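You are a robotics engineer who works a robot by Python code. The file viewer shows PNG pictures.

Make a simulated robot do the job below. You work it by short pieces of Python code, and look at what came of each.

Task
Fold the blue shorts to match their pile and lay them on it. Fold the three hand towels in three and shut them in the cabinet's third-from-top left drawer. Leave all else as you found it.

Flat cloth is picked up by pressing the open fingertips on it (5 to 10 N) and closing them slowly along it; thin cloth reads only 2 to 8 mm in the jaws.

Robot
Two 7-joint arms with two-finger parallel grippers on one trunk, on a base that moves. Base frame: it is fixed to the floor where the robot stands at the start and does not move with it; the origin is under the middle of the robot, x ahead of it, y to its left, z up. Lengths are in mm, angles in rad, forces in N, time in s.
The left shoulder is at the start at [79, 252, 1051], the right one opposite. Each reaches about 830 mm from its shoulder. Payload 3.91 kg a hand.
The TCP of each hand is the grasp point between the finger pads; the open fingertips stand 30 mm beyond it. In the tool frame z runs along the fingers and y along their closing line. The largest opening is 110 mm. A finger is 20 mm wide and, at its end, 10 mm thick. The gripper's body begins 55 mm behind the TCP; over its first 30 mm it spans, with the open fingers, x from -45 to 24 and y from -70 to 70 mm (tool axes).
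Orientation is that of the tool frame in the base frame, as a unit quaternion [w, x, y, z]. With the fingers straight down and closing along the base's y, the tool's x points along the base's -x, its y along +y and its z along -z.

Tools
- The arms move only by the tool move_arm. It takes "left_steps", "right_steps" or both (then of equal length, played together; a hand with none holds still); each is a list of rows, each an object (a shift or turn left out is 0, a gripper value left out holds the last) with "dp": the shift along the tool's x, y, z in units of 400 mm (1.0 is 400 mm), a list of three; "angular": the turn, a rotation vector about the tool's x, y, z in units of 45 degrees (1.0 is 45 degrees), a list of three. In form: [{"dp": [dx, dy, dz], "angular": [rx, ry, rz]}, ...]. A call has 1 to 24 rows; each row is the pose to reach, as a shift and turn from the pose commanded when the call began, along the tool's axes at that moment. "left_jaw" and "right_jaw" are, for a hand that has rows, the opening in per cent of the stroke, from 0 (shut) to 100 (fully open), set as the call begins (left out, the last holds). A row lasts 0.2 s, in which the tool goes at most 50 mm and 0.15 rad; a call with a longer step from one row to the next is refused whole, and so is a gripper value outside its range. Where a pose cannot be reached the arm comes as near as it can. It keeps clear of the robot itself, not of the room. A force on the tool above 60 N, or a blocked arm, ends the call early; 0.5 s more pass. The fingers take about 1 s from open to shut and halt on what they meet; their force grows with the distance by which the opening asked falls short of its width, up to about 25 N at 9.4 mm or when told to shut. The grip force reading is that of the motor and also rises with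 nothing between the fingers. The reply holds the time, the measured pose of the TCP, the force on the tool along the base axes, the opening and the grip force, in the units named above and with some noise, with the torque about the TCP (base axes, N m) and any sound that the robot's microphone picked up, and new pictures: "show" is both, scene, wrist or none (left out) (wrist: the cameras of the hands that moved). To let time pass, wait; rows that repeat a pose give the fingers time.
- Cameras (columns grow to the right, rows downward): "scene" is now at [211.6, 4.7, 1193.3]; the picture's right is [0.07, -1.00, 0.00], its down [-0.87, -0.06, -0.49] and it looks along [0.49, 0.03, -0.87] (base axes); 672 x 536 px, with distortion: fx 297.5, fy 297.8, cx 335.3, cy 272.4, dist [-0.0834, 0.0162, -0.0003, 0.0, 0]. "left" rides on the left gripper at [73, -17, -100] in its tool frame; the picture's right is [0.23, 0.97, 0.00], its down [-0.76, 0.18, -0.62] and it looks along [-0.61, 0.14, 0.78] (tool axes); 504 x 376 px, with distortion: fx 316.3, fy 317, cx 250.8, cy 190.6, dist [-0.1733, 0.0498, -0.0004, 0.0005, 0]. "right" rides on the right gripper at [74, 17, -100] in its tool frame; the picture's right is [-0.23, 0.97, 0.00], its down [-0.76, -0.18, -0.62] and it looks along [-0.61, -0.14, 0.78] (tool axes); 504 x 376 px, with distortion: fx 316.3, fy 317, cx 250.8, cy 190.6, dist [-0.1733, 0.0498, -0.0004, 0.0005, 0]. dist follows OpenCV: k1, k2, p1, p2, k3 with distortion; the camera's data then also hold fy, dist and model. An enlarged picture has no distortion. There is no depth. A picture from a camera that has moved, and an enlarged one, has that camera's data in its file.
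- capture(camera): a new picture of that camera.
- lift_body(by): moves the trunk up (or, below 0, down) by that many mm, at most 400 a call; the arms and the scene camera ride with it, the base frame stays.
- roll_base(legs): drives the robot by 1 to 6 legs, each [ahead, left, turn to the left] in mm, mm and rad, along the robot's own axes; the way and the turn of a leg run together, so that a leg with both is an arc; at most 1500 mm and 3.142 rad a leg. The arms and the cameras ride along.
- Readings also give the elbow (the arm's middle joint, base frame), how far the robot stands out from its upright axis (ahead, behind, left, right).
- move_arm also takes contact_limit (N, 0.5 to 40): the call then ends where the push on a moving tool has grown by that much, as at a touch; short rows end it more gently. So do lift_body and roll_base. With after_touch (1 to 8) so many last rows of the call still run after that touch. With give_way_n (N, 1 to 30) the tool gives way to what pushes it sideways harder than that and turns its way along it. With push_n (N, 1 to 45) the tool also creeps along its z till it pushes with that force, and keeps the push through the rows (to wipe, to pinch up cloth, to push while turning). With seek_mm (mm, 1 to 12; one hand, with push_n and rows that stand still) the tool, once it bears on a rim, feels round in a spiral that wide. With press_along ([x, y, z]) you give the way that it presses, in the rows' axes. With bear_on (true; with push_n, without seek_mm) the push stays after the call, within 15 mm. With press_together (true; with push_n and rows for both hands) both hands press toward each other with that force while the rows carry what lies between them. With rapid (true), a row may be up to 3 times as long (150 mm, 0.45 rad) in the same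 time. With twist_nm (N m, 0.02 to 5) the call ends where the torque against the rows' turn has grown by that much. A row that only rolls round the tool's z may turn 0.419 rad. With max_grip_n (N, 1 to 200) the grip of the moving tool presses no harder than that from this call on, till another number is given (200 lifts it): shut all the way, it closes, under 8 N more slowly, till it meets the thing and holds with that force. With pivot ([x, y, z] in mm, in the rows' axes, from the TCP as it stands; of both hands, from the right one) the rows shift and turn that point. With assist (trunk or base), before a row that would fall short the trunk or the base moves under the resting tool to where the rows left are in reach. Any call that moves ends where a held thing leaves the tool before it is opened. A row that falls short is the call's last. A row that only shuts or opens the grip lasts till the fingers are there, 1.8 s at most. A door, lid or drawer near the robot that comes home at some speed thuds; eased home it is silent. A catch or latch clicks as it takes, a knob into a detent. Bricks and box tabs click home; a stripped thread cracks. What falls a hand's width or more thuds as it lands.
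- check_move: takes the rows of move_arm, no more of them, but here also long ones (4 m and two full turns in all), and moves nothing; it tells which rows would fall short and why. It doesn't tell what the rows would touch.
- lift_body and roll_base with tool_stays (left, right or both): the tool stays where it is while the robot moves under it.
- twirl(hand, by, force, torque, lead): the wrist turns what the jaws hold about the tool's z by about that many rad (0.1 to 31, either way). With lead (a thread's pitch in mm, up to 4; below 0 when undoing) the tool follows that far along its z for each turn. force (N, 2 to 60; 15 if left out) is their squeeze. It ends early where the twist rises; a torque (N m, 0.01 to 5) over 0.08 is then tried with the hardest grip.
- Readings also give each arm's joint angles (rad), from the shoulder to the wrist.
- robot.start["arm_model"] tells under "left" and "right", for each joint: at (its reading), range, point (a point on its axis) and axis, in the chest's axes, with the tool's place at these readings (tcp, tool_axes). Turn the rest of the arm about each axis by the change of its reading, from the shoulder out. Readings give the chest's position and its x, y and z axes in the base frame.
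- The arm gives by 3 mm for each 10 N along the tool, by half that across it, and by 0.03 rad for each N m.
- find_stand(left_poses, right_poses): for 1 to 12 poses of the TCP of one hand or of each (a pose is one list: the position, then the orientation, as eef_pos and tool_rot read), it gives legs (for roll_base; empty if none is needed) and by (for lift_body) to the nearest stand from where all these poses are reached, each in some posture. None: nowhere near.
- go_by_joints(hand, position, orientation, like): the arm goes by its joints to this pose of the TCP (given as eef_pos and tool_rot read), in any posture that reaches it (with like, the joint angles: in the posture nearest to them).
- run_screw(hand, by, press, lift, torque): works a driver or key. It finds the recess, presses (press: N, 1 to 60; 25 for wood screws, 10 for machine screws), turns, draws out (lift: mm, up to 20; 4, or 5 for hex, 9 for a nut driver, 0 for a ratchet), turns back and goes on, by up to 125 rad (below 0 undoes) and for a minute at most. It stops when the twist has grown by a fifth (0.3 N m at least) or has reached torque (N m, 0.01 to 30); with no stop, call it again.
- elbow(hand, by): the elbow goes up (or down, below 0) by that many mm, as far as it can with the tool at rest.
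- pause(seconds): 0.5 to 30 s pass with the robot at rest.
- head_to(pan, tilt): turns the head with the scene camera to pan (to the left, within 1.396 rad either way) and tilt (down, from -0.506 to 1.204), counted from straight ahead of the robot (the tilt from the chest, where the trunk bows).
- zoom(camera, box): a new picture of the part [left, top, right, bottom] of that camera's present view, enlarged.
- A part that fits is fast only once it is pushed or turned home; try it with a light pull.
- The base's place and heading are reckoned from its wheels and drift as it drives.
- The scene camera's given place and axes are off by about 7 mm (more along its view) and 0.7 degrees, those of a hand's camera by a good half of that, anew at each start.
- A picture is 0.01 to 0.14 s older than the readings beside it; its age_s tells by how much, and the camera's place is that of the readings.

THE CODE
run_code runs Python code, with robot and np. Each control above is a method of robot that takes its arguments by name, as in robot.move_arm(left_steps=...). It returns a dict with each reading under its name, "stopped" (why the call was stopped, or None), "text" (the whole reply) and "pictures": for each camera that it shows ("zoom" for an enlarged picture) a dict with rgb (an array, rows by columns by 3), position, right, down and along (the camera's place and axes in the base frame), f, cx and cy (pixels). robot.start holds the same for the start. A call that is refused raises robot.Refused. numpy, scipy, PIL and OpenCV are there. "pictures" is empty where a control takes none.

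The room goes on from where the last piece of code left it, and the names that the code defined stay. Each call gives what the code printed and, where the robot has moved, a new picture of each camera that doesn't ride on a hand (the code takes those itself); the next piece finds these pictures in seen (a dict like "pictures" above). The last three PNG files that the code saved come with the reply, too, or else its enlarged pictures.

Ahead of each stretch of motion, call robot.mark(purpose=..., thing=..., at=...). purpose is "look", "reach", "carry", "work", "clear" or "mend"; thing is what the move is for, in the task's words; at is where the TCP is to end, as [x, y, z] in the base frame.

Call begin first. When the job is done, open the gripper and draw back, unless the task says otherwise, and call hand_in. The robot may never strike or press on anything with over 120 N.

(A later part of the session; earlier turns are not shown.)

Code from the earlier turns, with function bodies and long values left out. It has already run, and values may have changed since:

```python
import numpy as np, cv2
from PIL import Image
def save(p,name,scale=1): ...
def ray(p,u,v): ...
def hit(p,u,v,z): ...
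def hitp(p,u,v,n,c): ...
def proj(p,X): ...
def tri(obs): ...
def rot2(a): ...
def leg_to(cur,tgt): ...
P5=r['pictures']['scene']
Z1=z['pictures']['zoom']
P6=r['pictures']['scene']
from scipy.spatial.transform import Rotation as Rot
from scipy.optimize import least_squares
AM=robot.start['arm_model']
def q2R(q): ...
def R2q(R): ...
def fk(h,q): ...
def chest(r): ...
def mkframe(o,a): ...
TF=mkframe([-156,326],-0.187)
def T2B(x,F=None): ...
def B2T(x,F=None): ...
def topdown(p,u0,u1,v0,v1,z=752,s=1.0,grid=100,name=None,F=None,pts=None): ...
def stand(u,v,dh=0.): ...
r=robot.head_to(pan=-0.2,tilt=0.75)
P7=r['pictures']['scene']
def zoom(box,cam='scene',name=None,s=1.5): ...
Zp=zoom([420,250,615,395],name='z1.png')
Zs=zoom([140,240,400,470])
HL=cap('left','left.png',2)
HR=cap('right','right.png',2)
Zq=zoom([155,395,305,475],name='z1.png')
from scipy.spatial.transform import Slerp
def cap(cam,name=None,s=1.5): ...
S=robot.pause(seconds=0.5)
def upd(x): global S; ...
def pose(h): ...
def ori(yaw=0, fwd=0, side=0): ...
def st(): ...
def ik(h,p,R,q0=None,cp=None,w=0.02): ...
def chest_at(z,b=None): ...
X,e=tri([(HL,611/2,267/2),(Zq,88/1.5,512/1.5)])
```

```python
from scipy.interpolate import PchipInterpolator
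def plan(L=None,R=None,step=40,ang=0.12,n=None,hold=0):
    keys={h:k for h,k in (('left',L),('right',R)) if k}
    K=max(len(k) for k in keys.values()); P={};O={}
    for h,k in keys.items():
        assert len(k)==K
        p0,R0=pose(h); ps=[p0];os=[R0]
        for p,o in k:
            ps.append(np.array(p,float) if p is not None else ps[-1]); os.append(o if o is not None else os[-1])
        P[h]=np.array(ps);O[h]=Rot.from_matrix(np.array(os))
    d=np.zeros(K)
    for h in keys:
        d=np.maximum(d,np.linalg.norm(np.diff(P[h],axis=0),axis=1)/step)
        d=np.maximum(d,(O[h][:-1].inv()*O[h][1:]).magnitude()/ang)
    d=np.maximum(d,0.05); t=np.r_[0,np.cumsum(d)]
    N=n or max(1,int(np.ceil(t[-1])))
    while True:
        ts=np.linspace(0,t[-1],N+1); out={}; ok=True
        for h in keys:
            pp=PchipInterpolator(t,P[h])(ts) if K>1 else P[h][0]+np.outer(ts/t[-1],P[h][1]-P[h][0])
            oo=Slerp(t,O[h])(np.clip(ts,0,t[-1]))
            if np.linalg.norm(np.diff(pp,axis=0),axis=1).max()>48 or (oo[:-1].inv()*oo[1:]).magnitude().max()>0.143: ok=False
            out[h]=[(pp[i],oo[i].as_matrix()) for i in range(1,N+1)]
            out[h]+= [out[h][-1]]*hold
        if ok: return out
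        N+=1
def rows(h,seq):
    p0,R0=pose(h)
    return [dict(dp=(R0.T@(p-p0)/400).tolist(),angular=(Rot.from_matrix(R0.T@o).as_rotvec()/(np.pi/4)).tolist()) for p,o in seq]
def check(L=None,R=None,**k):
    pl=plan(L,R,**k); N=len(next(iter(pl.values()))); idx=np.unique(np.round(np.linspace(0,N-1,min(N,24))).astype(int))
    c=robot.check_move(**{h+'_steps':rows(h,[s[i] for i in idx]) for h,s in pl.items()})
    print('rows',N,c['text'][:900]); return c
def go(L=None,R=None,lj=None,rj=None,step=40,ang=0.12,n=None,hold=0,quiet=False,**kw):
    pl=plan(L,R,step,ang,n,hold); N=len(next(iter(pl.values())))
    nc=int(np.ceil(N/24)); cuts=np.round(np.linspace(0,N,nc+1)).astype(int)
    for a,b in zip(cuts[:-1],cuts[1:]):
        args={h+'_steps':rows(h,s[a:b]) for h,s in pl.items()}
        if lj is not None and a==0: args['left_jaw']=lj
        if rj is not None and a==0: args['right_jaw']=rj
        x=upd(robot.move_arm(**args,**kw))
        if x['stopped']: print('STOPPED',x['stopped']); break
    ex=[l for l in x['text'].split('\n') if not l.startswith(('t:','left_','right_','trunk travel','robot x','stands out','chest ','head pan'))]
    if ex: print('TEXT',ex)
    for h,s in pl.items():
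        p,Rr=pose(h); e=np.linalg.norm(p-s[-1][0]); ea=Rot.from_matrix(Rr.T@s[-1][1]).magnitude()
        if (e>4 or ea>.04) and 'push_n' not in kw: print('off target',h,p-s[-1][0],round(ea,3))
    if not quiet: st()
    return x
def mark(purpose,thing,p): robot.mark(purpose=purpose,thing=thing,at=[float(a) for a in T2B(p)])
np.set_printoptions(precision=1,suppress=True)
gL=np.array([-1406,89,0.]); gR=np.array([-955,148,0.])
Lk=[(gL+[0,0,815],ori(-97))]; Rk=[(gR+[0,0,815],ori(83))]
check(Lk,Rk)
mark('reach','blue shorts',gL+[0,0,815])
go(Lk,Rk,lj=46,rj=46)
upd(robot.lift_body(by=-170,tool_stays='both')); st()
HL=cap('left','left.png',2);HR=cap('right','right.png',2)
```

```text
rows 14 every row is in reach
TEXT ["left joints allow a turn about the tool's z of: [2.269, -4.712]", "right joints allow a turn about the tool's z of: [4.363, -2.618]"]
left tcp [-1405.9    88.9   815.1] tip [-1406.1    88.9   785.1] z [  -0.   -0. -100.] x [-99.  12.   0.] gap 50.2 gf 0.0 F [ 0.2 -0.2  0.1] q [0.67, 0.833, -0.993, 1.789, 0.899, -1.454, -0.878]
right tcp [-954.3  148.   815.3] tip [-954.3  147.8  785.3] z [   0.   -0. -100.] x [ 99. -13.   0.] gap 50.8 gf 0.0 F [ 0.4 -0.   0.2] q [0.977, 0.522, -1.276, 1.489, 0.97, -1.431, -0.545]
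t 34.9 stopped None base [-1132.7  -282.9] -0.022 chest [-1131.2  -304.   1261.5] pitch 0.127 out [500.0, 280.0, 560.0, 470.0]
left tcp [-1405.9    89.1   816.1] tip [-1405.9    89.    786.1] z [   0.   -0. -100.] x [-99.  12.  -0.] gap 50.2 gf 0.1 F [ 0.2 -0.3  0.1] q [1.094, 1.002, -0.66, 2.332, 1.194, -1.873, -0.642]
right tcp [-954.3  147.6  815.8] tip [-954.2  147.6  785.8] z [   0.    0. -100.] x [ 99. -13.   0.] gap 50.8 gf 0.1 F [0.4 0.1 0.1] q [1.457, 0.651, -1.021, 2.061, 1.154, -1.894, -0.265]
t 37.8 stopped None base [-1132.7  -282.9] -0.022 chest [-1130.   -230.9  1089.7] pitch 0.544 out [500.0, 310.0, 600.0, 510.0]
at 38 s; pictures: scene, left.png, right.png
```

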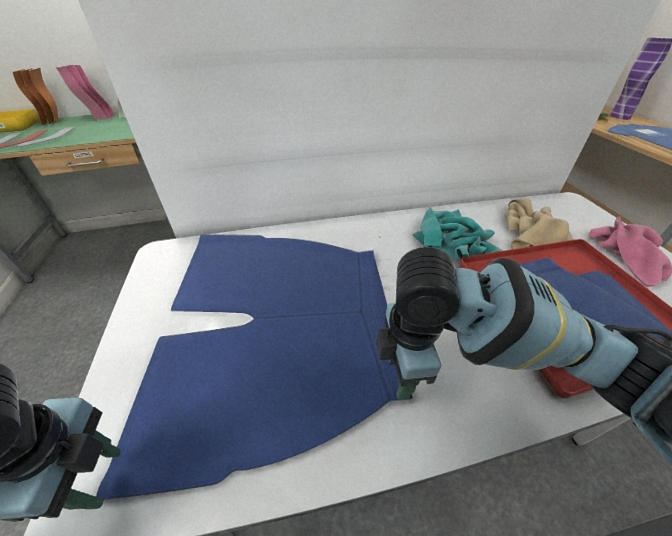

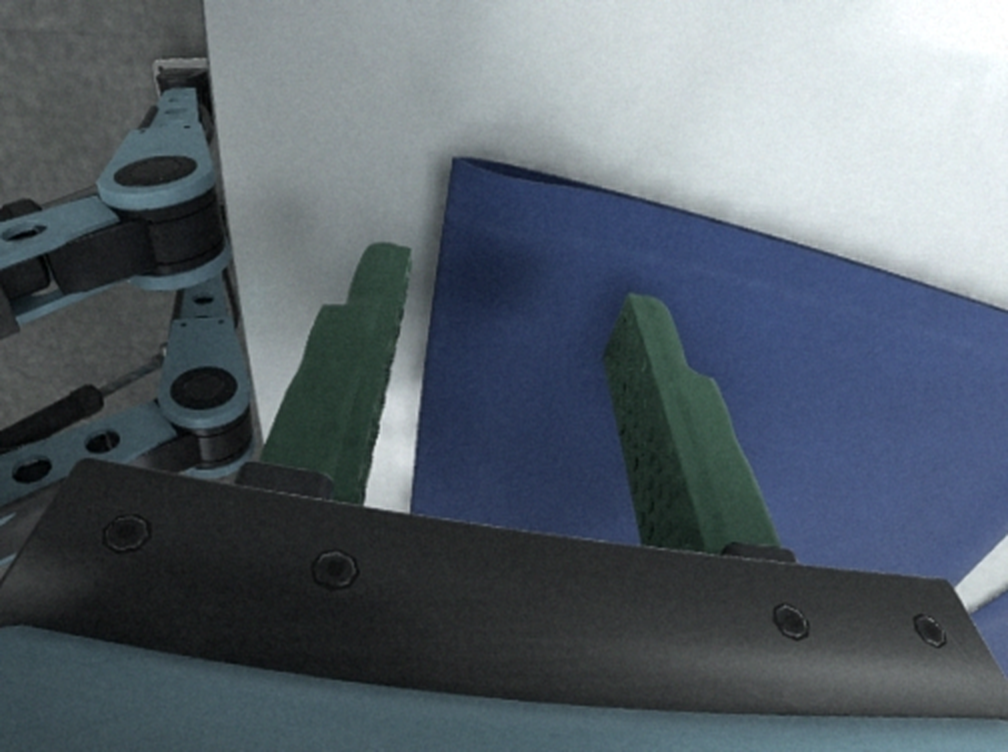

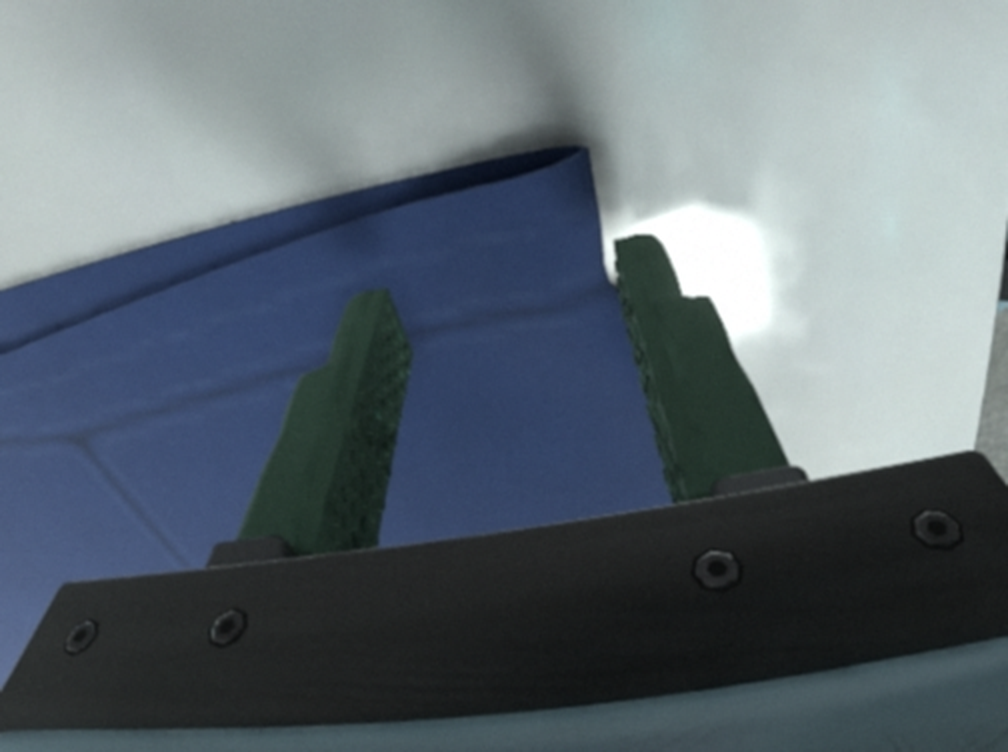

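```python
def overlay(h,p,name,z=752,s=2):
    im=cv2.resize(p['rgb'],None,fx=s,fy=s,interpolation=cv2.INTER_CUBIC); tp,R=pose(h); g=S[h+'_finger_gap']/2
    for sg in (1,-1):
        c=np.array([tp+R@np.array([x,sg*y,30]) for x,y in ((-10,g),(10,g),(10,g+10),(-10,g+10))])
        cv2.polylines(im,[((proj(p,T2B(c))+.5)*s-.5).round().astype('i4')],True,(255,255,0),1)
        c=c+np.outer((z-c[:,2])/R[2,2],R[:,2])
        cv2.polylines(im,[((proj(p,T2B(c))+.5)*s-.5).round().astype('i4')],True,(255,0,0),1)
    Image.fromarray(im).save(name)
overlay('left',HL,'left.png');overlay('right',HR,'right.png')
for z in (750,757): print(B2T(hit(HL,453/2,157/2,z)),B2T(hit(HR,587/2,148/2,z)))
```

```text
[-1423.9    73.6   750. ] [-941.9  118.3  750. ]
[-1426.3    73.9   757. ] [-939.5  118.4  757. ]
at 38 s; pictures: left.png, right.png
```

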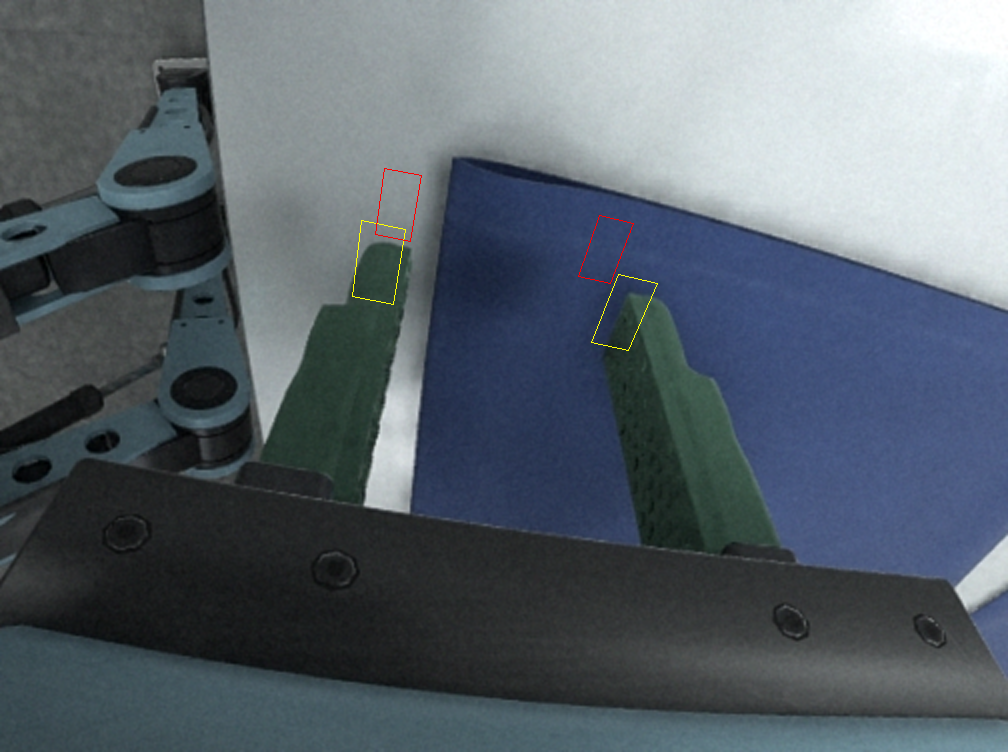

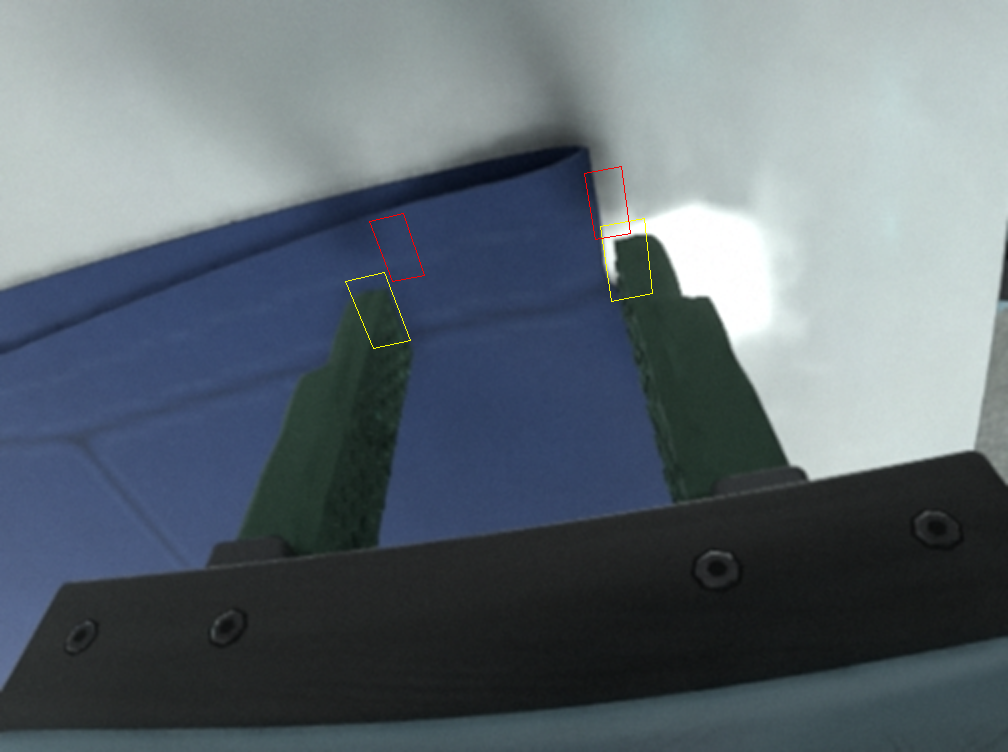

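```python
def cap(cam,name=None,s=1.5):
    p=dict(robot.capture(camera=cam)['pictures'][cam])
    if cam=='left': p['cx']+=4.5;p['cy']+=7.5
    if cam=='right': p['cx']+=4;p['cy']+=6
    if name: save(p,name,s)
    return p
def still(hands,n,**kw):
    a={h+'_steps':[dict(dp=[0,0,0])]*n for h in hands}
    x=upd(robot.move_arm(**a,**kw))
    ex=[l for l in x['text'].split('\n') if not l.startswith(('t:','left','right','trunk travel','robot x','stands out','chest ','head pan'))]
    if ex: print('TEXT',ex)
    return x
gL=np.array([-1402,89,0.]); gR=np.array([-959,143,0.])
mark('reach','blue shorts',gL+[0,0,783])
go([(gL+[0,0,792],None)],[(gR+[0,0,792],None)],step=20,quiet=True)
still(['left','right'],5,push_n=7); st()
```

```text
TEXT ["left joints allow a turn about the tool's z of: [2.443, -3.665]", "right joints allow a turn about the tool's z of: [3.316, -2.793]"]
left tcp [-1402.1    88.5   781.3] tip [-1402.2    88.5   751.3] z [  -0.    0. -100.] x [-99.  12.   0.] gap 50.2 gf 0.0 F [-0.3 -0.5  6.3] q [1.082, 1.018, -0.771, 2.299, 1.114, -1.765, -0.648]
right tcp [-959.7  142.8  785.5] tip [-959.6  143.   755.5] z [   0.    1. -100.] x [ 99. -13.   0.] gap 51.0 gf 0.5 F [0.9 0.5 5.9] q [1.456, 0.667, -1.119, 2.051, 1.112, -1.798, -0.25]
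t 39.9 stopped None base [-1132.7  -282.9] -0.022 chest [-1129.9  -231.5  1089.5] pitch 0.544 out [490.0, 310.0, 600.0, 510.0]
at 40 s; pictures: scene
```

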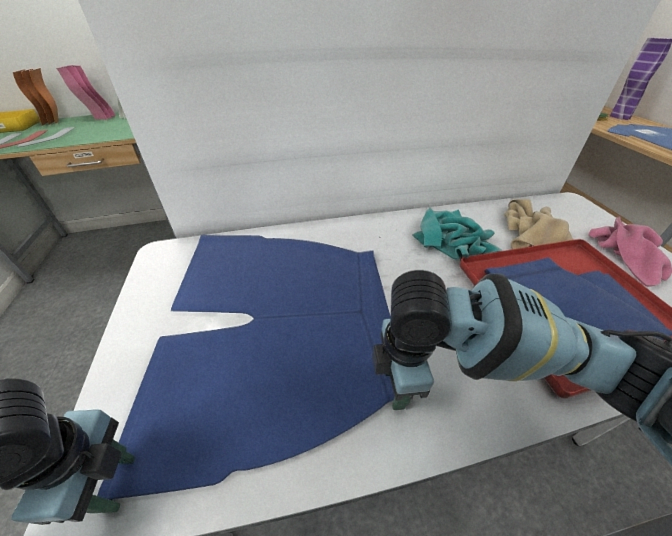

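```python
mark('work','blue shorts',gL+[0,0,782])
still(['left','right'],8,push_n=7,left_jaw=0,right_jaw=0,max_grip_n=6); st()
HL=cap('left','left.png',2);HR=cap('right','right.png',2)
```

```text
left tcp [-1401.7    88.6   781.5] tip [-1401.5    88.7   751.5] z [   1.    0. -100.] x [-99.  12.  -1.] gap 14.5 gf 4.0 F [1.8 0.7 7.1] q [1.079, 1.021, -0.768, 2.3, 1.117, -1.758, -0.649]
right tcp [-959.8  143.1  785.5] tip [-960.   143.3  755.5] z [  -0.    0. -100.] x [ 99. -12.  -0.] gap 7.8 gf 4.2 F [-1.4  0.2  6.7] q [1.454, 0.668, -1.117, 2.047, 1.115, -1.794, -0.262]
t 44.9 stopped None base [-1132.7  -282.9] -0.022 chest [-1129.9  -231.4  1089.4] pitch 0.544 out [490.0, 310.0, 600.0, 510.0]
at 45 s; pictures: scene, left.png, right.png
```

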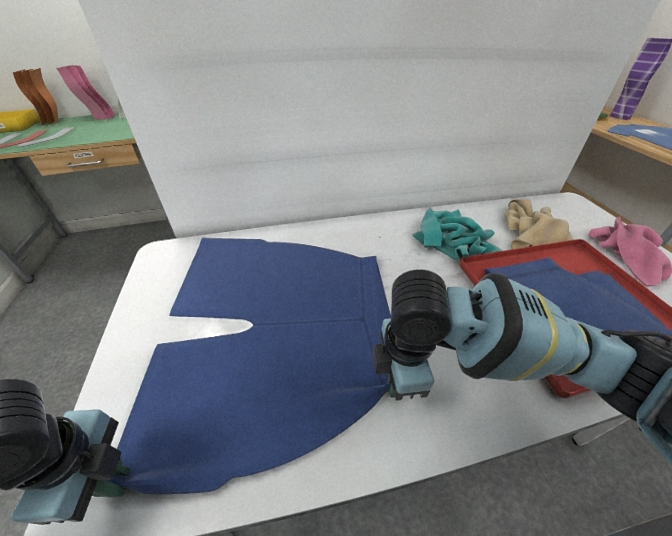

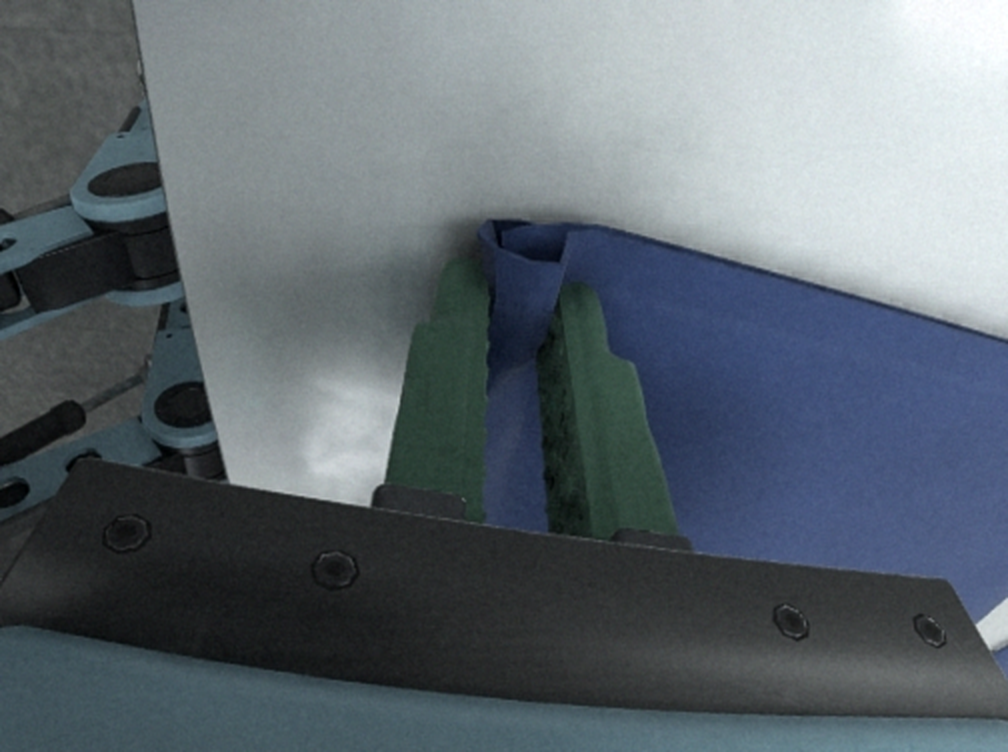

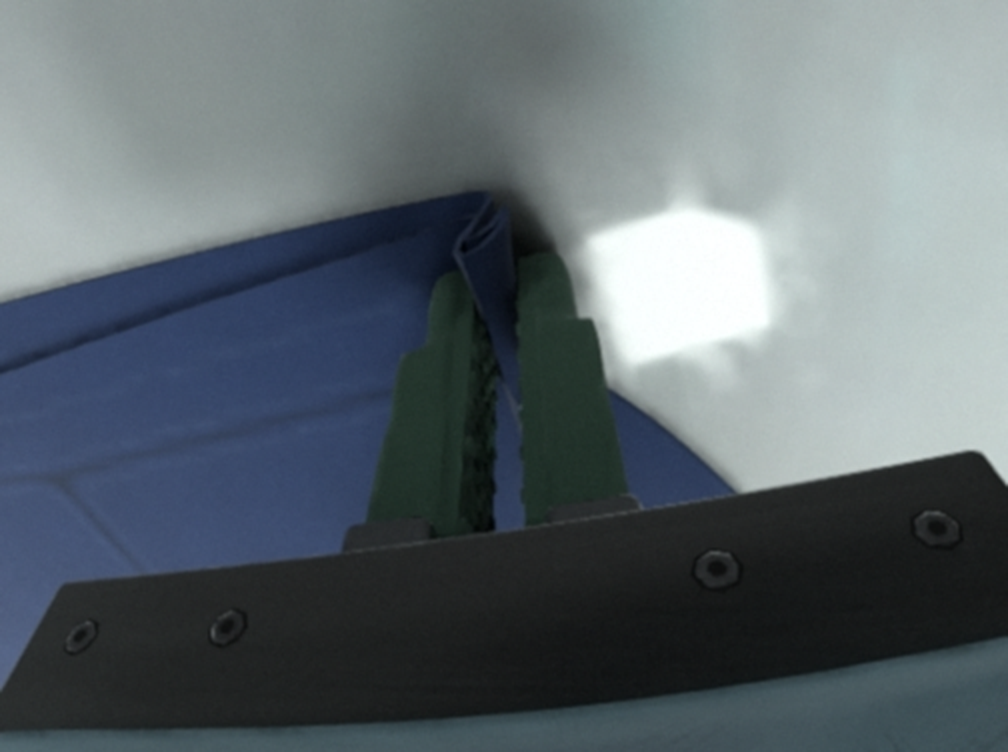

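```python
still(['left','right'],2,left_jaw=0,right_jaw=0,max_grip_n=200); print(S['left_finger_gap'],S['right_finger_gap'],S['left_finger_force'],S['right_finger_force'])
Lk=[([-1400,88,830],ori(-96,0)),([-1392,70,1040],ori(-92,22))]
Rk=[([-959,141,815],ori(84,0)),([-959,105,935],ori(88,14))]
check(Lk,Rk)
mark('work','blue shorts',Lk[-1][0])
go(Lk,Rk,step=25)
upd(robot.head_to(pan=0.05,tilt=0.85))
P=cap('scene'); topdown(P,-1560,-760,-50,720,s=1.2,grid=50,name='a.png')
```

```text
11.1 7.8 25.3 4.7
rows 7 left hand would fall short: row 6, 7 (row 6: joint 4 at its end (1 is at the shoulder); short by 37.0 mm and 0.07 rad; the last pose is in reach with the trunk moved by -50.0 mm; with assist the robot looks for a place from which the rows are in reach)
TEXT ['left hand out of reach, approached as far as the arm can: row 8 (row 8: joint 4 at its end (1 is at the shoulder); short by 12.0 mm and 0.017 rad)', "left joints allow a turn about the tool's z of: [2.618, -3.316]", "right joints allow a turn about the tool's z of: [3.142, -2.967]"]
off target left [ -3.5  12.3 -84.4] 0.161
off target right [  0.   16.7 -41.8] 0.089
left tcp [-1395.5    82.3   955.6] tip [-1395.5    89.    926.4] z [  0.  22. -97.] x [-100.    6.    1.] gap 8.3 gf 24.6 F [ 0.3  0.1 -0.5] q [1.703, 1.136, -0.85, 2.51, 1.524, -1.854, -0.342]
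right tcp [-959.   121.7  893.2] tip [-958.9  126.5  863.6] z [  0.  16. -99.] x [100.  -6.  -1.] gap 7.5 gf 4.0 F [-0.5  0.  -1. ] q [1.833, 0.761, -1.257, 2.286, 1.326, -1.775, -0.075]
t 47.7 stopped None base [-1132.7  -282.9] -0.022 chest [-1130.1  -230.9  1089.9] pitch 0.544 out [460.0, 310.0, 610.0, 530.0]
at 49 s; pictures: scene, a.png
```

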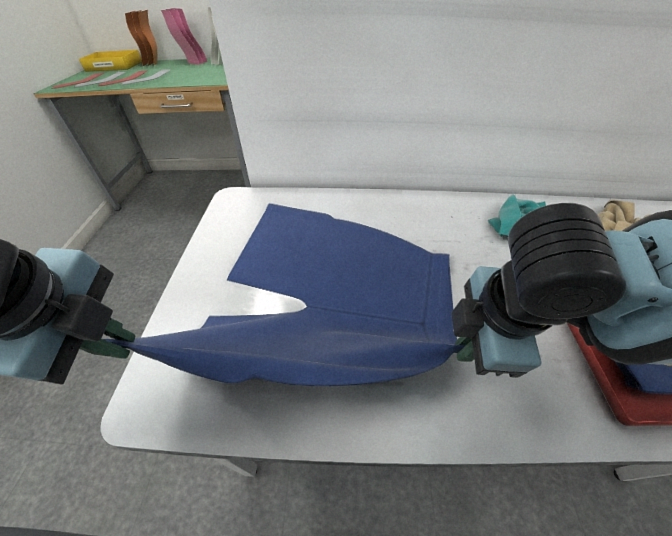

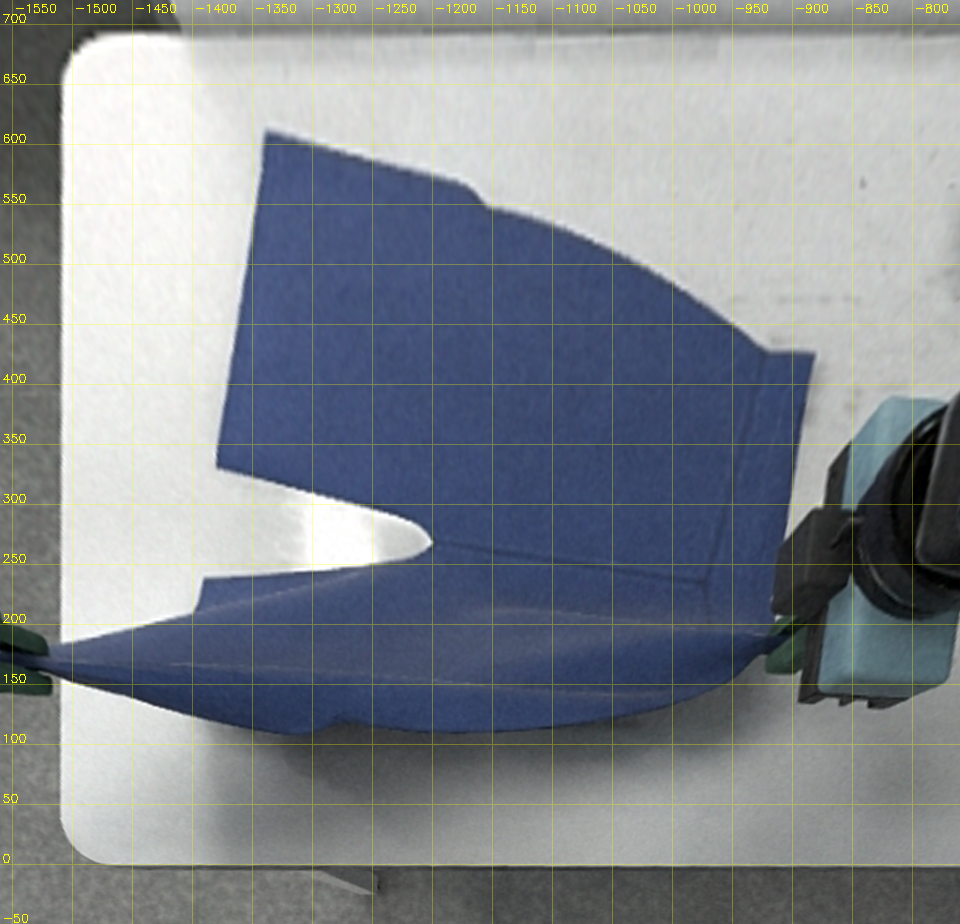

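```python
still(['right'],2,right_jaw=0,max_grip_n=200); print(S['right_finger_gap'],S['right_finger_force'])
for v,z,f in ((130,1150,35),(120,1150,25),(140,1150,45),(130,1130,20)):
    print(v,z,f,ik('left',[-1392,v,z],ori(-92,f)))
    check([([-1394,v-10,1040],ori(-92,f*.7)),([-1392,v,z],ori(-92,f))],[([-959,130,950],ori(88,15)),([-959,130,1010],ori(88,20))])
```

```text
7.5 3.5
130 1150 35 (array([ 2.3,  1. , -0.9,  2.3,  1.6, -2. , -0.4]), np.float64(0.01491277980244741), np.float64(0.00010789167513768236))
rows 6 every row is in reach
120 1150 25 (array([ 2.4,  1. , -1. ,  2.2,  1.8, -2. , -0.4]), np.float64(0.02076979322147609), np.float64(0.0001665083787865277))
rows 5 every row is in reach
140 1150 45 (array([ 2.1,  1. , -0.7,  2.4,  1.4, -2. , -0.4]), np.float64(0.008378756922861394), np.float64(4.189744918302723e-05))
rows 6 every row is in reach
130 1130 20 (array([ 2.4,  1. , -1. ,  2.2,  1.8, -2. , -0.4]), np.float64(0.02021209471426342), np.float64(0.0001632854267344107))
rows 5 every row is in reach
at 49 s; pictures: scene
```

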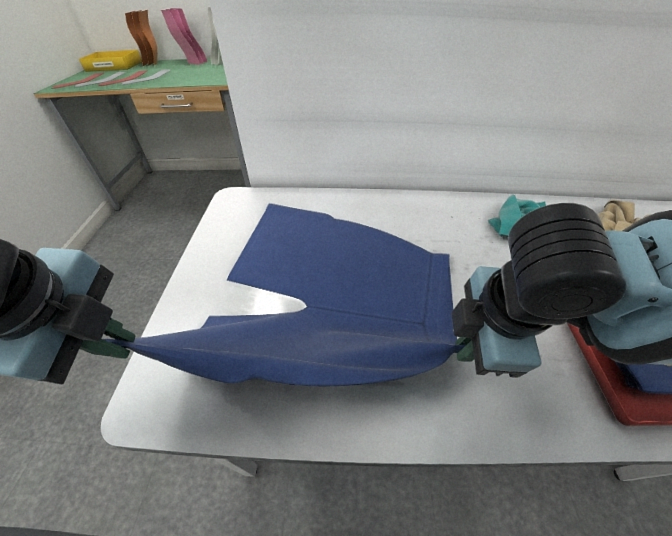

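```python
Lk=[([-1394,118,1040],ori(-92,18)),([-1392,125,1140],ori(-92,24))]; Rk=[([-959,126,950],ori(88,15)),([-959,128,1000],ori(88,20))]
mark('work','blue shorts',Lk[-1][0])
go(Lk,Rk,step=25)
P=cap('scene'); topdown(P,-1560,-760,-50,720,s=1.2,grid=50,name='a.png')
HL=cap('left','left.png',1.5);HR=cap('right','right.png',1.5)
```

```text
TEXT ["left joints allow a turn about the tool's z of: [2.618, -3.316]", "right joints allow a turn about the tool's z of: [2.967, -2.967]"]
left tcp [-1391.3   124.4  1140.1] tip [-1391.3   136.6  1112.7] z [ -0.  41. -91.] x [-100.    3.    1.] gap 8.3 gf 25.2 F [ 1.6  0.  -1.5] q [2.515, 1.033, -1.166, 2.187, 1.791, -1.901, -0.398]
right tcp [-959.6  127.4 1000.4] tip [-959.5  137.7  972.2] z [  0.  34. -94.] x [100.  -3.  -1.] gap 7.5 gf 4.2 F [-1.9  0.  -0.5] q [2.192, 0.77, -1.278, 2.328, 1.496, -1.775, -0.038]
t 51.5 stopped None base [-1132.7  -283. ] -0.022 chest [-1129.9  -230.8  1088.6] pitch 0.546 out [450.0, 310.0, 590.0, 540.0]
at 53 s; pictures: scene, a.png, left.png, right.png
```

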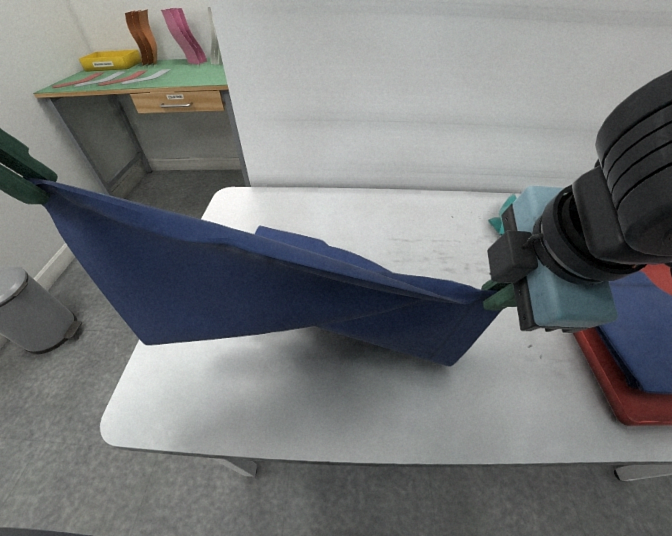

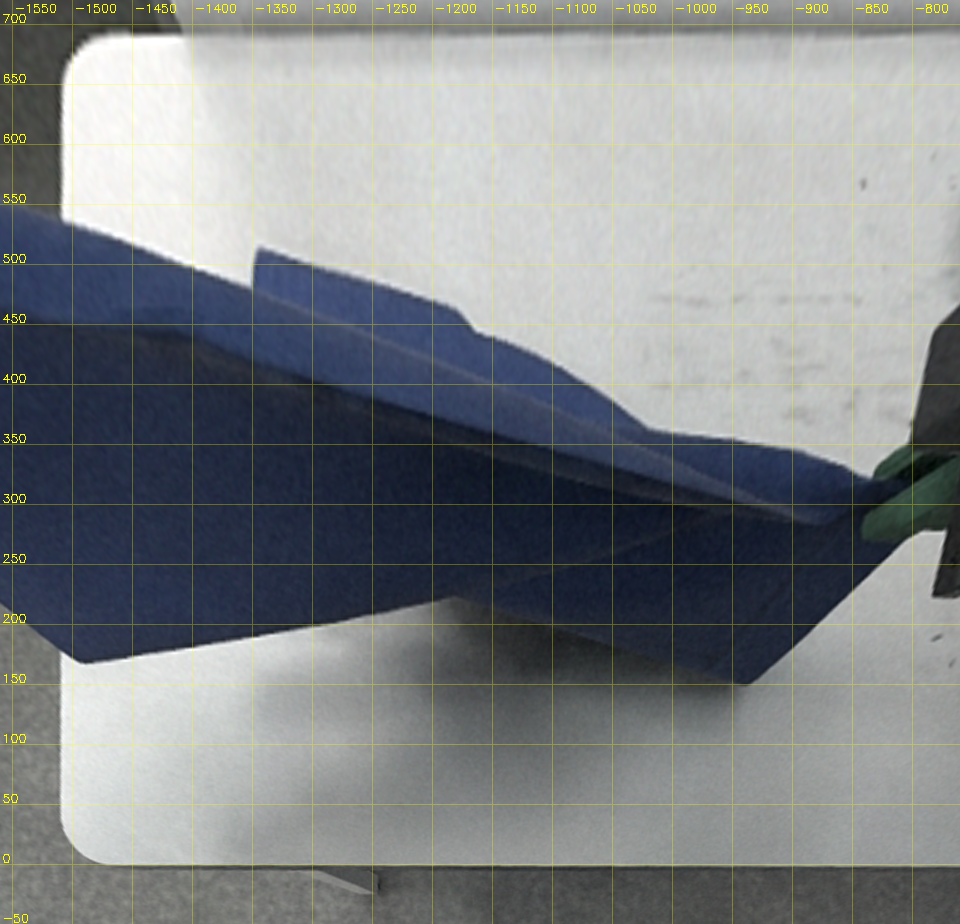

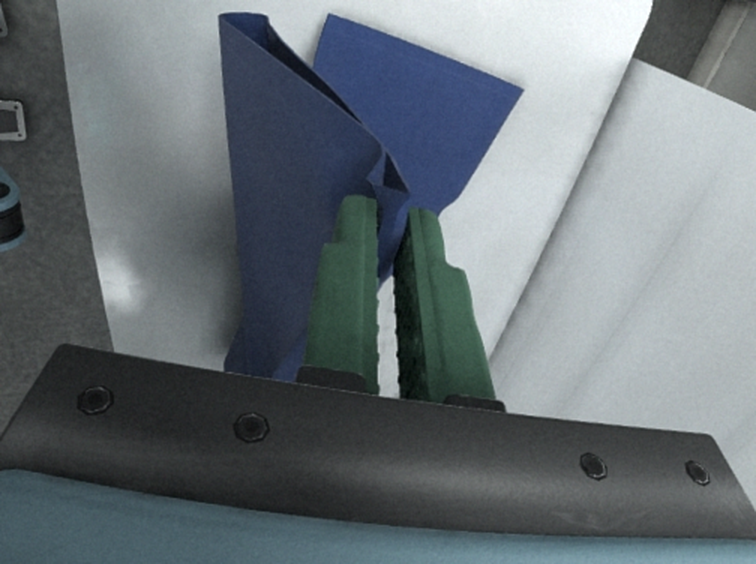

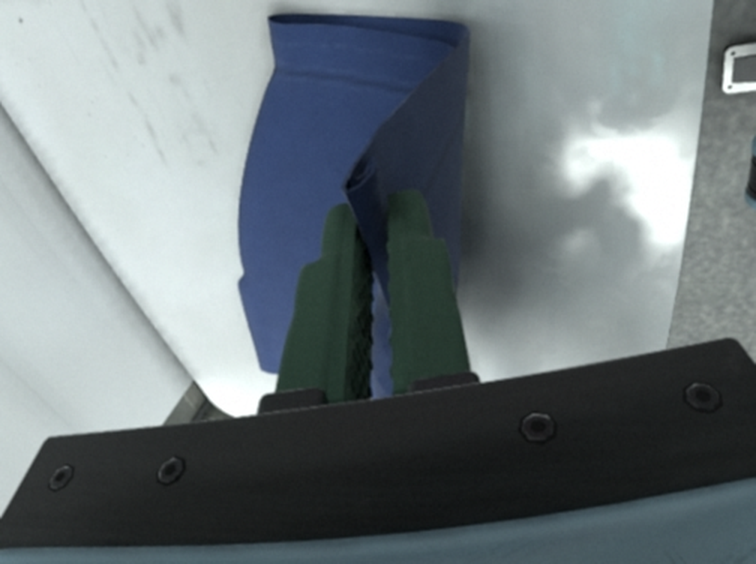

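```python
for z in (754,760):
    print('hem far',B2T(hit(HL,523/1.5,90/1.5,z)),'hem in',B2T(hit(HL,329/1.5,14/1.5,z)),'waist far',B2T(hit(HR,270/1.5,17/1.5,z)),'band',B2T(hit(HR,275/1.5,67/1.5,z)),'hemfar R',B2T(hit(HR,262/1.5,371/1.5,z)),B2T(hit(P,259,226,z)))
print(B2T(tri([(HR,468/1.5,27/1.5),(P,452,366)])[0]))
for v,f in ((470,5),(470,15),(470,25)):
    print(ik('left',np.array([-1328,v,770])-30*ori(-98,f)[:,2],ori(-98,f)))
```

```text
hem far [-1353.8   501.1   754. ] hem in [-1404.1   236.    754. ] waist far [-907.2  295.7  754. ] band [-944.  307.  754.] hemfar R [-1336.1   516.    754. ] [-1343.4   507.5   754. ]
hem far [-1355.2   495.6   760. ] hem in [-1404.9   233.9   760. ] waist far [-906.9  291.7  760. ] band [-943.   302.8  760. ] hemfar R [-1328.1   508.1   760. ] [-1340.8   500.4   760. ]
[-941.6  145.3  765.8]
(array([ 2. ,  0. , -1.5,  0.2,  1.5, -1.3, -1.5]), np.float64(13.694860924319507), np.float64(0.06231782942849827))
(array([ 2. ,  0.2, -1.5,  0.6,  1.4, -1.2, -1.3]), np.float64(0.16569660921578436), np.float64(0.0006419988005824374))
(array([ 1.9,  0.4, -1.6,  0.9,  1.2, -1.1, -1. ]), np.float64(0.0660985300184085), np.float64(0.0001545790977879435))
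at 53 s; pictures: none, as the robot has not moved
```

```python
def K(tip,o): return (np.array(tip,float)-30*o[:,2],o)
nn=np.array([.197,.98,0]); AR=np.array([-969,106,757.]); AL=np.array([-1384,191,757.])
Lk=[];Rk=[]
for th,k,fl,fr,yw in ((97,1.0,20,16,-98),(70,.93,15,8,-100),(45,.9,13,2,-101),(22,.94,14,0,-101),(3.5,1.0,15,0,-101)):
    t=np.radians(th); d=np.cos(t)*nn+np.sin(t)*np.array([0,0,1.])
    a=AL+283*k*d; b=AR+164*k*d; b[2]=max(b[2],773)
    Lk.append(K(a,ori(yw,fl))); Rk.append(K(b,ori(yw+180,fr))); print(a,b,np.linalg.norm(a-b))
c=check(Lk,Rk,step=25)
if 'every row is in reach' in c['text']:
    mark('work','blue shorts',Lk[-1][0])
    go(Lk,Rk,step=25)
    P=cap('scene'); topdown(P,-1560,-760,-50,720,s=1.2,grid=50,name='a.png')
    HL=cap('left','left.png',1.5);HR=cap('right','right.png',1.5)
```

```text
[-1390.8   157.2  1037.9] [-972.9   86.4  919.8] 439.96138587350873
[-1366.3   279.2  1004.3] [-958.7  157.1  900.3] 437.9653825870608
[-1348.5   367.5   937.1] [-948.4  208.3  861.4] 437.2069105857136
[-1335.4   432.7   856.7] [-940.8  246.1  814.7] 438.49131085347756
[-1328.4   467.8   774.3] [-936.8  266.4  773. ] 440.3586238801069
rows 21 every row is in reach
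TEXT ["left joints allow a turn about the tool's z of: [1.571, -4.363]", "right joints allow a turn about the tool's z of: [3.491, -2.443]"]
left tcp [-1329.3   459.7   802.4] tip [-1329.4   467.5   773.4] z [ -0.  26. -97.] x [-98.  19.   5.] gap 8.3 gf 24.3 F [-0.3 -0.2  0.2] q [1.934, 0.223, -1.461, 0.607, 1.304, -1.225, -1.344]
right tcp [-936.6  266.3  803.4] tip [-936.8  266.3  773.4] z [  -0.   -0. -100.] x [ 98. -19.  -0.] gap 7.3 gf 3.7 F [ 0.3 -0.   0.2] q [1.861, 0.607, -1.456, 1.567, 1.365, -1.538, -0.443]
t 57.8 stopped None base [-1132.7  -283. ] -0.022 chest [-1130.1  -230.8  1089.6] pitch 0.545 out [790.0, 310.0, 360.0, 490.0]
at 58 s; pictures: scene, a.png, left.png, right.png
```

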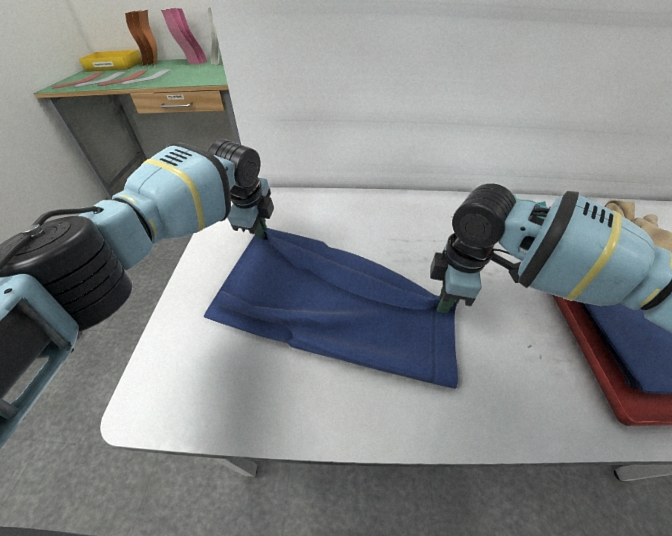

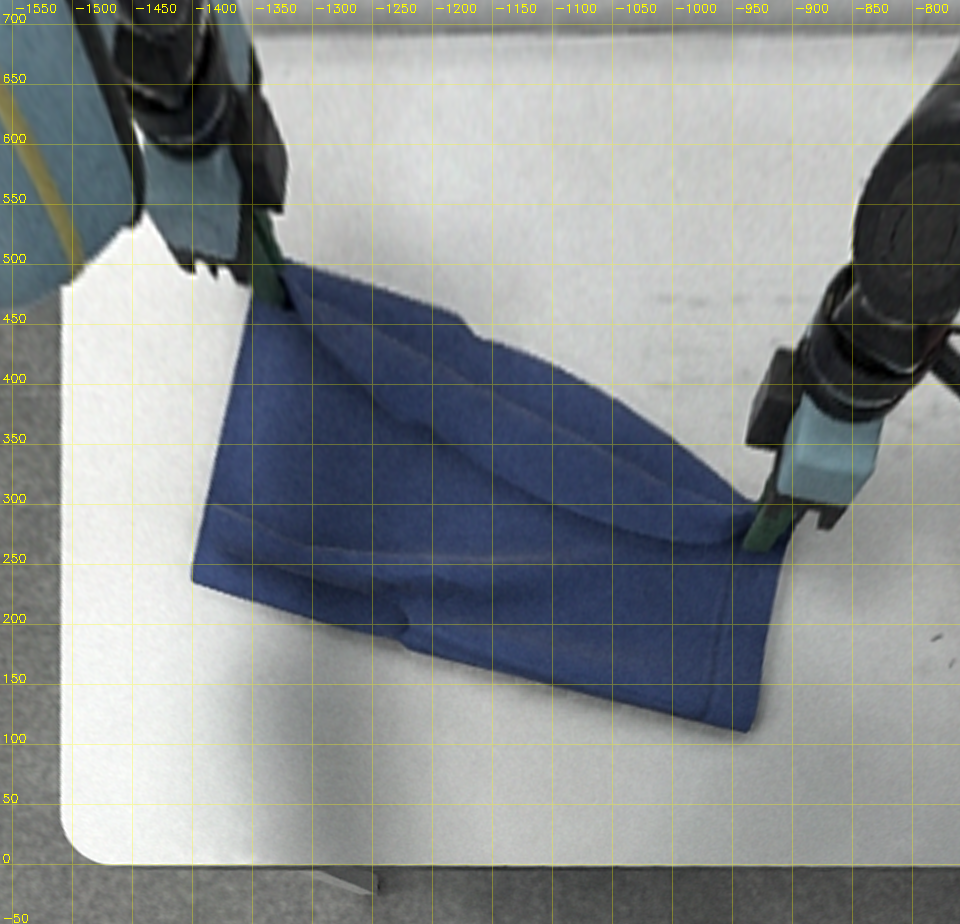

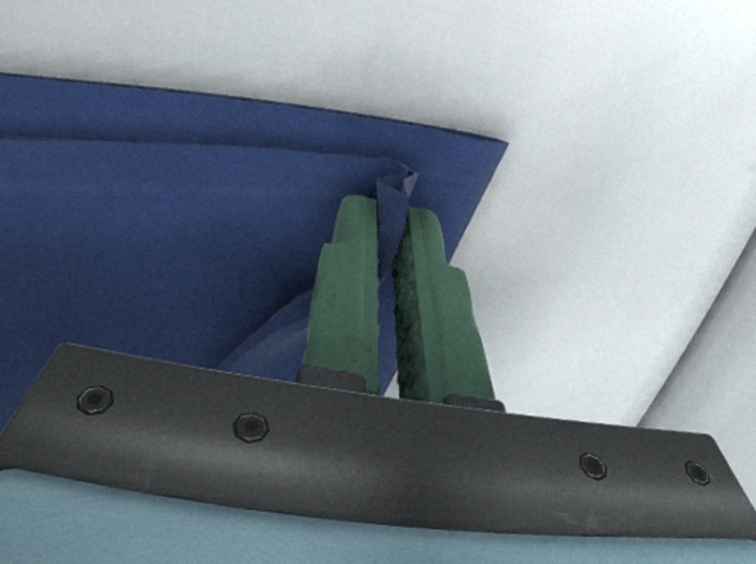

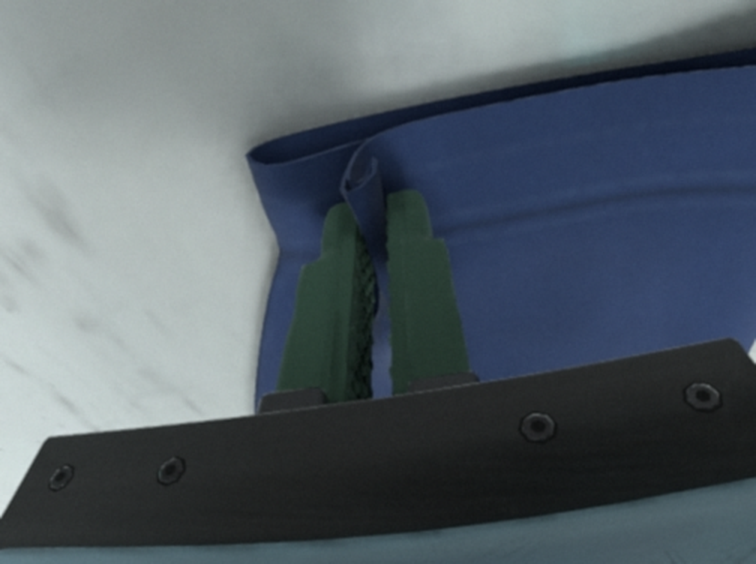

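```python
Z=zoom([195,200,475,400],name='z1.png')
```

```text
at 58 s; pictures: z1.png
```

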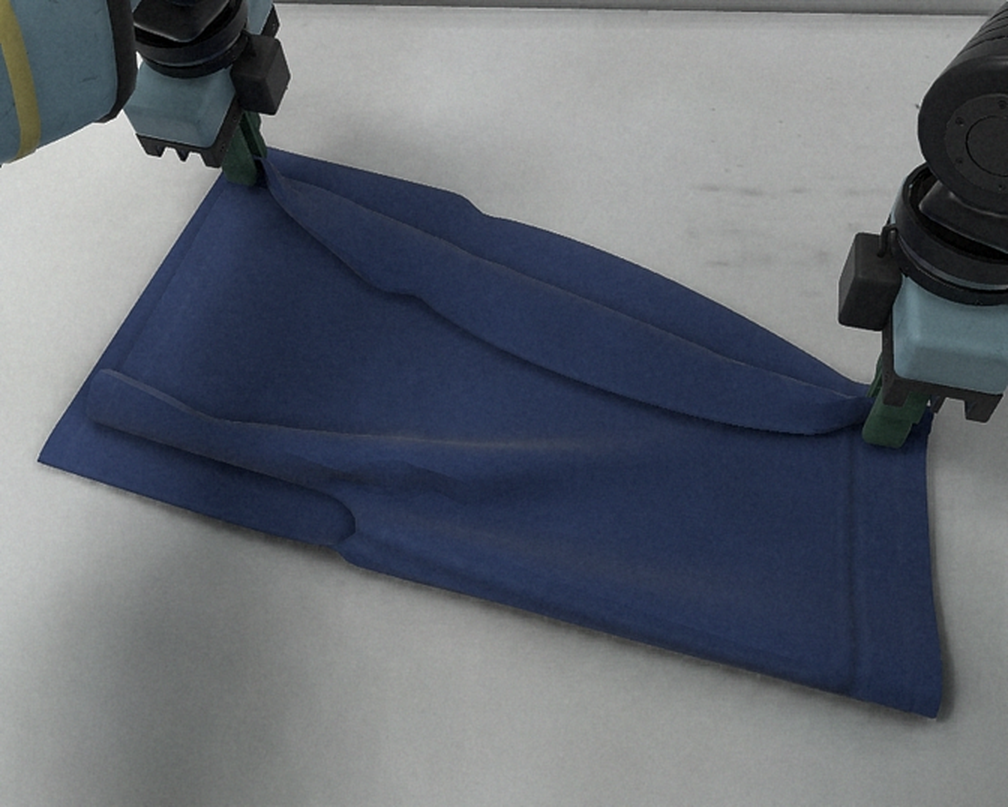

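```python
Z=zoom([198,270,310,360])
im=Z['rgb'].astype(float); im=np.clip((im/140)**0.9*255,0,255).astype('u1'); Image.fromarray(im).resize((1344,1076),Image.LANCZOS).save('z1.png')
```

```text
at 58 s; pictures: z1.png
```

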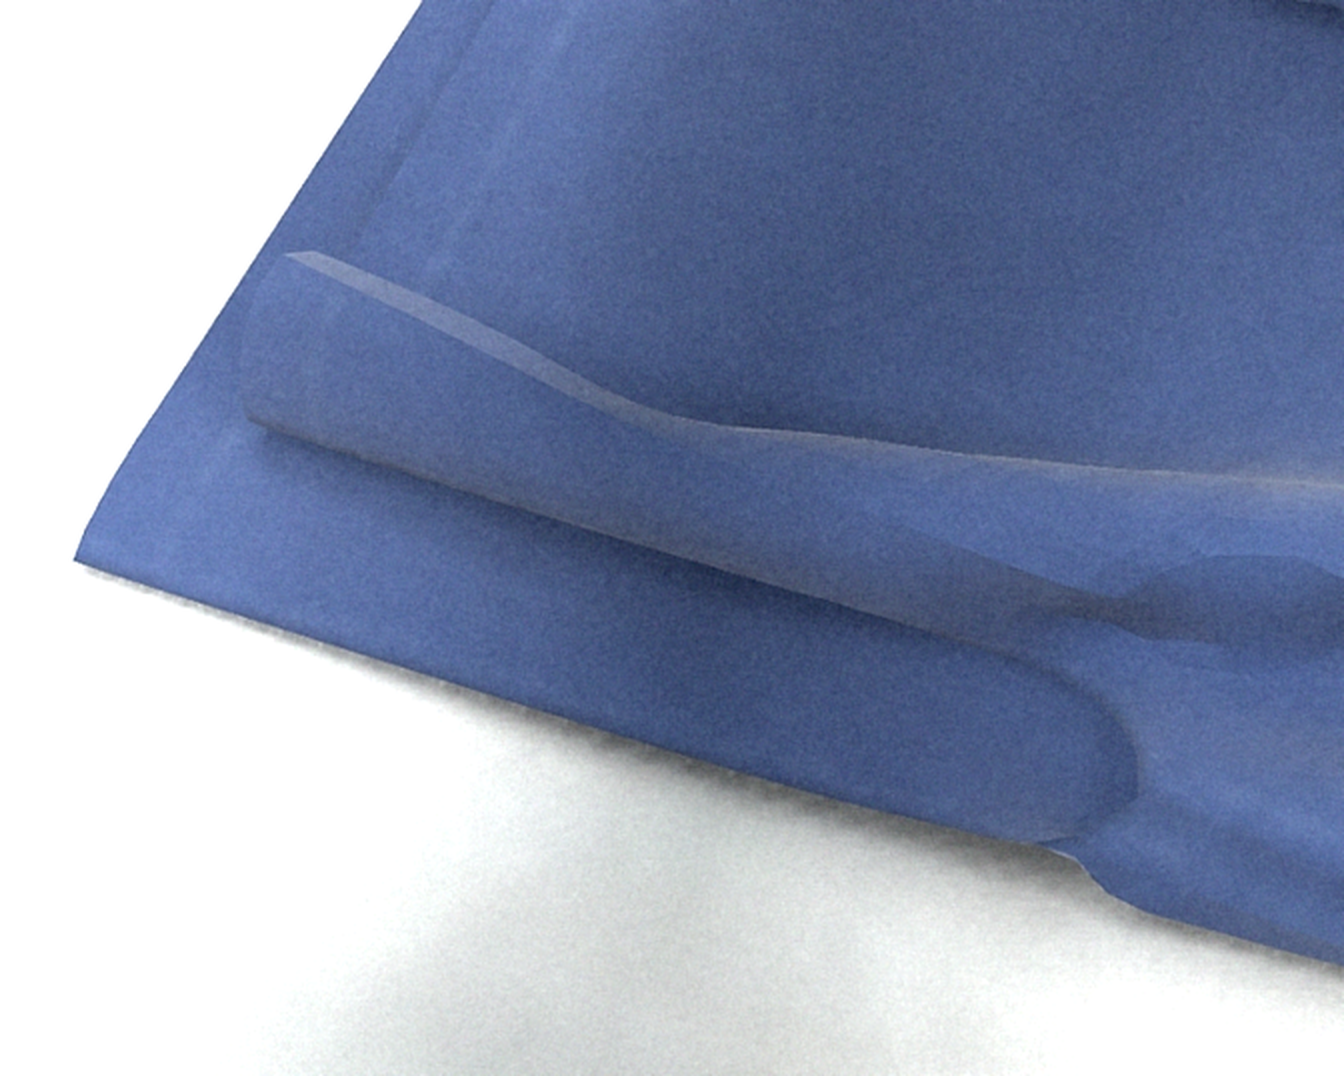

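```python
Lk=[K([-1333,477,772],ori(-101,17))]; Rk=[K([-935,272,772],ori(79,0))]
mark('work','blue shorts',Lk[-1][0])
go(Lk,Rk,step=10,quiet=True)
mark('clear','blue shorts',Lk[-1][0])
still(['left','right'],3,left_jaw=42,right_jaw=42); st()
HL=cap('left','left.png',1.5);HR=cap('right','right.png',1.5)
Z=zoom([195,200,475,400],name='z1.png')
```

```text
TEXT ["left joints allow a turn about the tool's z of: [1.571, -4.363]", "right joints allow a turn about the tool's z of: [3.491, -2.443]"]
left tcp [-1332.7   468.2   800.4] tip [-1332.8   476.9   771.7] z [ -0.  29. -96.] x [-98.  18.   6.] gap 46.2 gf 0.1 F [-0.2 -0.2 -0.1] q [1.93, 0.206, -1.456, 0.559, 1.293, -1.187, -1.365]
right tcp [-935.1  272.1  801.5] tip [-934.9  272.1  771.5] z [   1.   -0. -100.] x [ 98. -19.   1.] gap 46.2 gf 0.1 F [ 0.  -0.1 -0.1] q [1.862, 0.593, -1.457, 1.536, 1.36, -1.539, -0.459]
t 59.7 stopped None base [-1132.7  -283. ] -0.022 chest [-1130.   -230.9  1089.6] pitch 0.544 out [800.0, 310.0, 360.0, 480.0]
at 60 s; pictures: scene, left.png, right.png, z1.png
```

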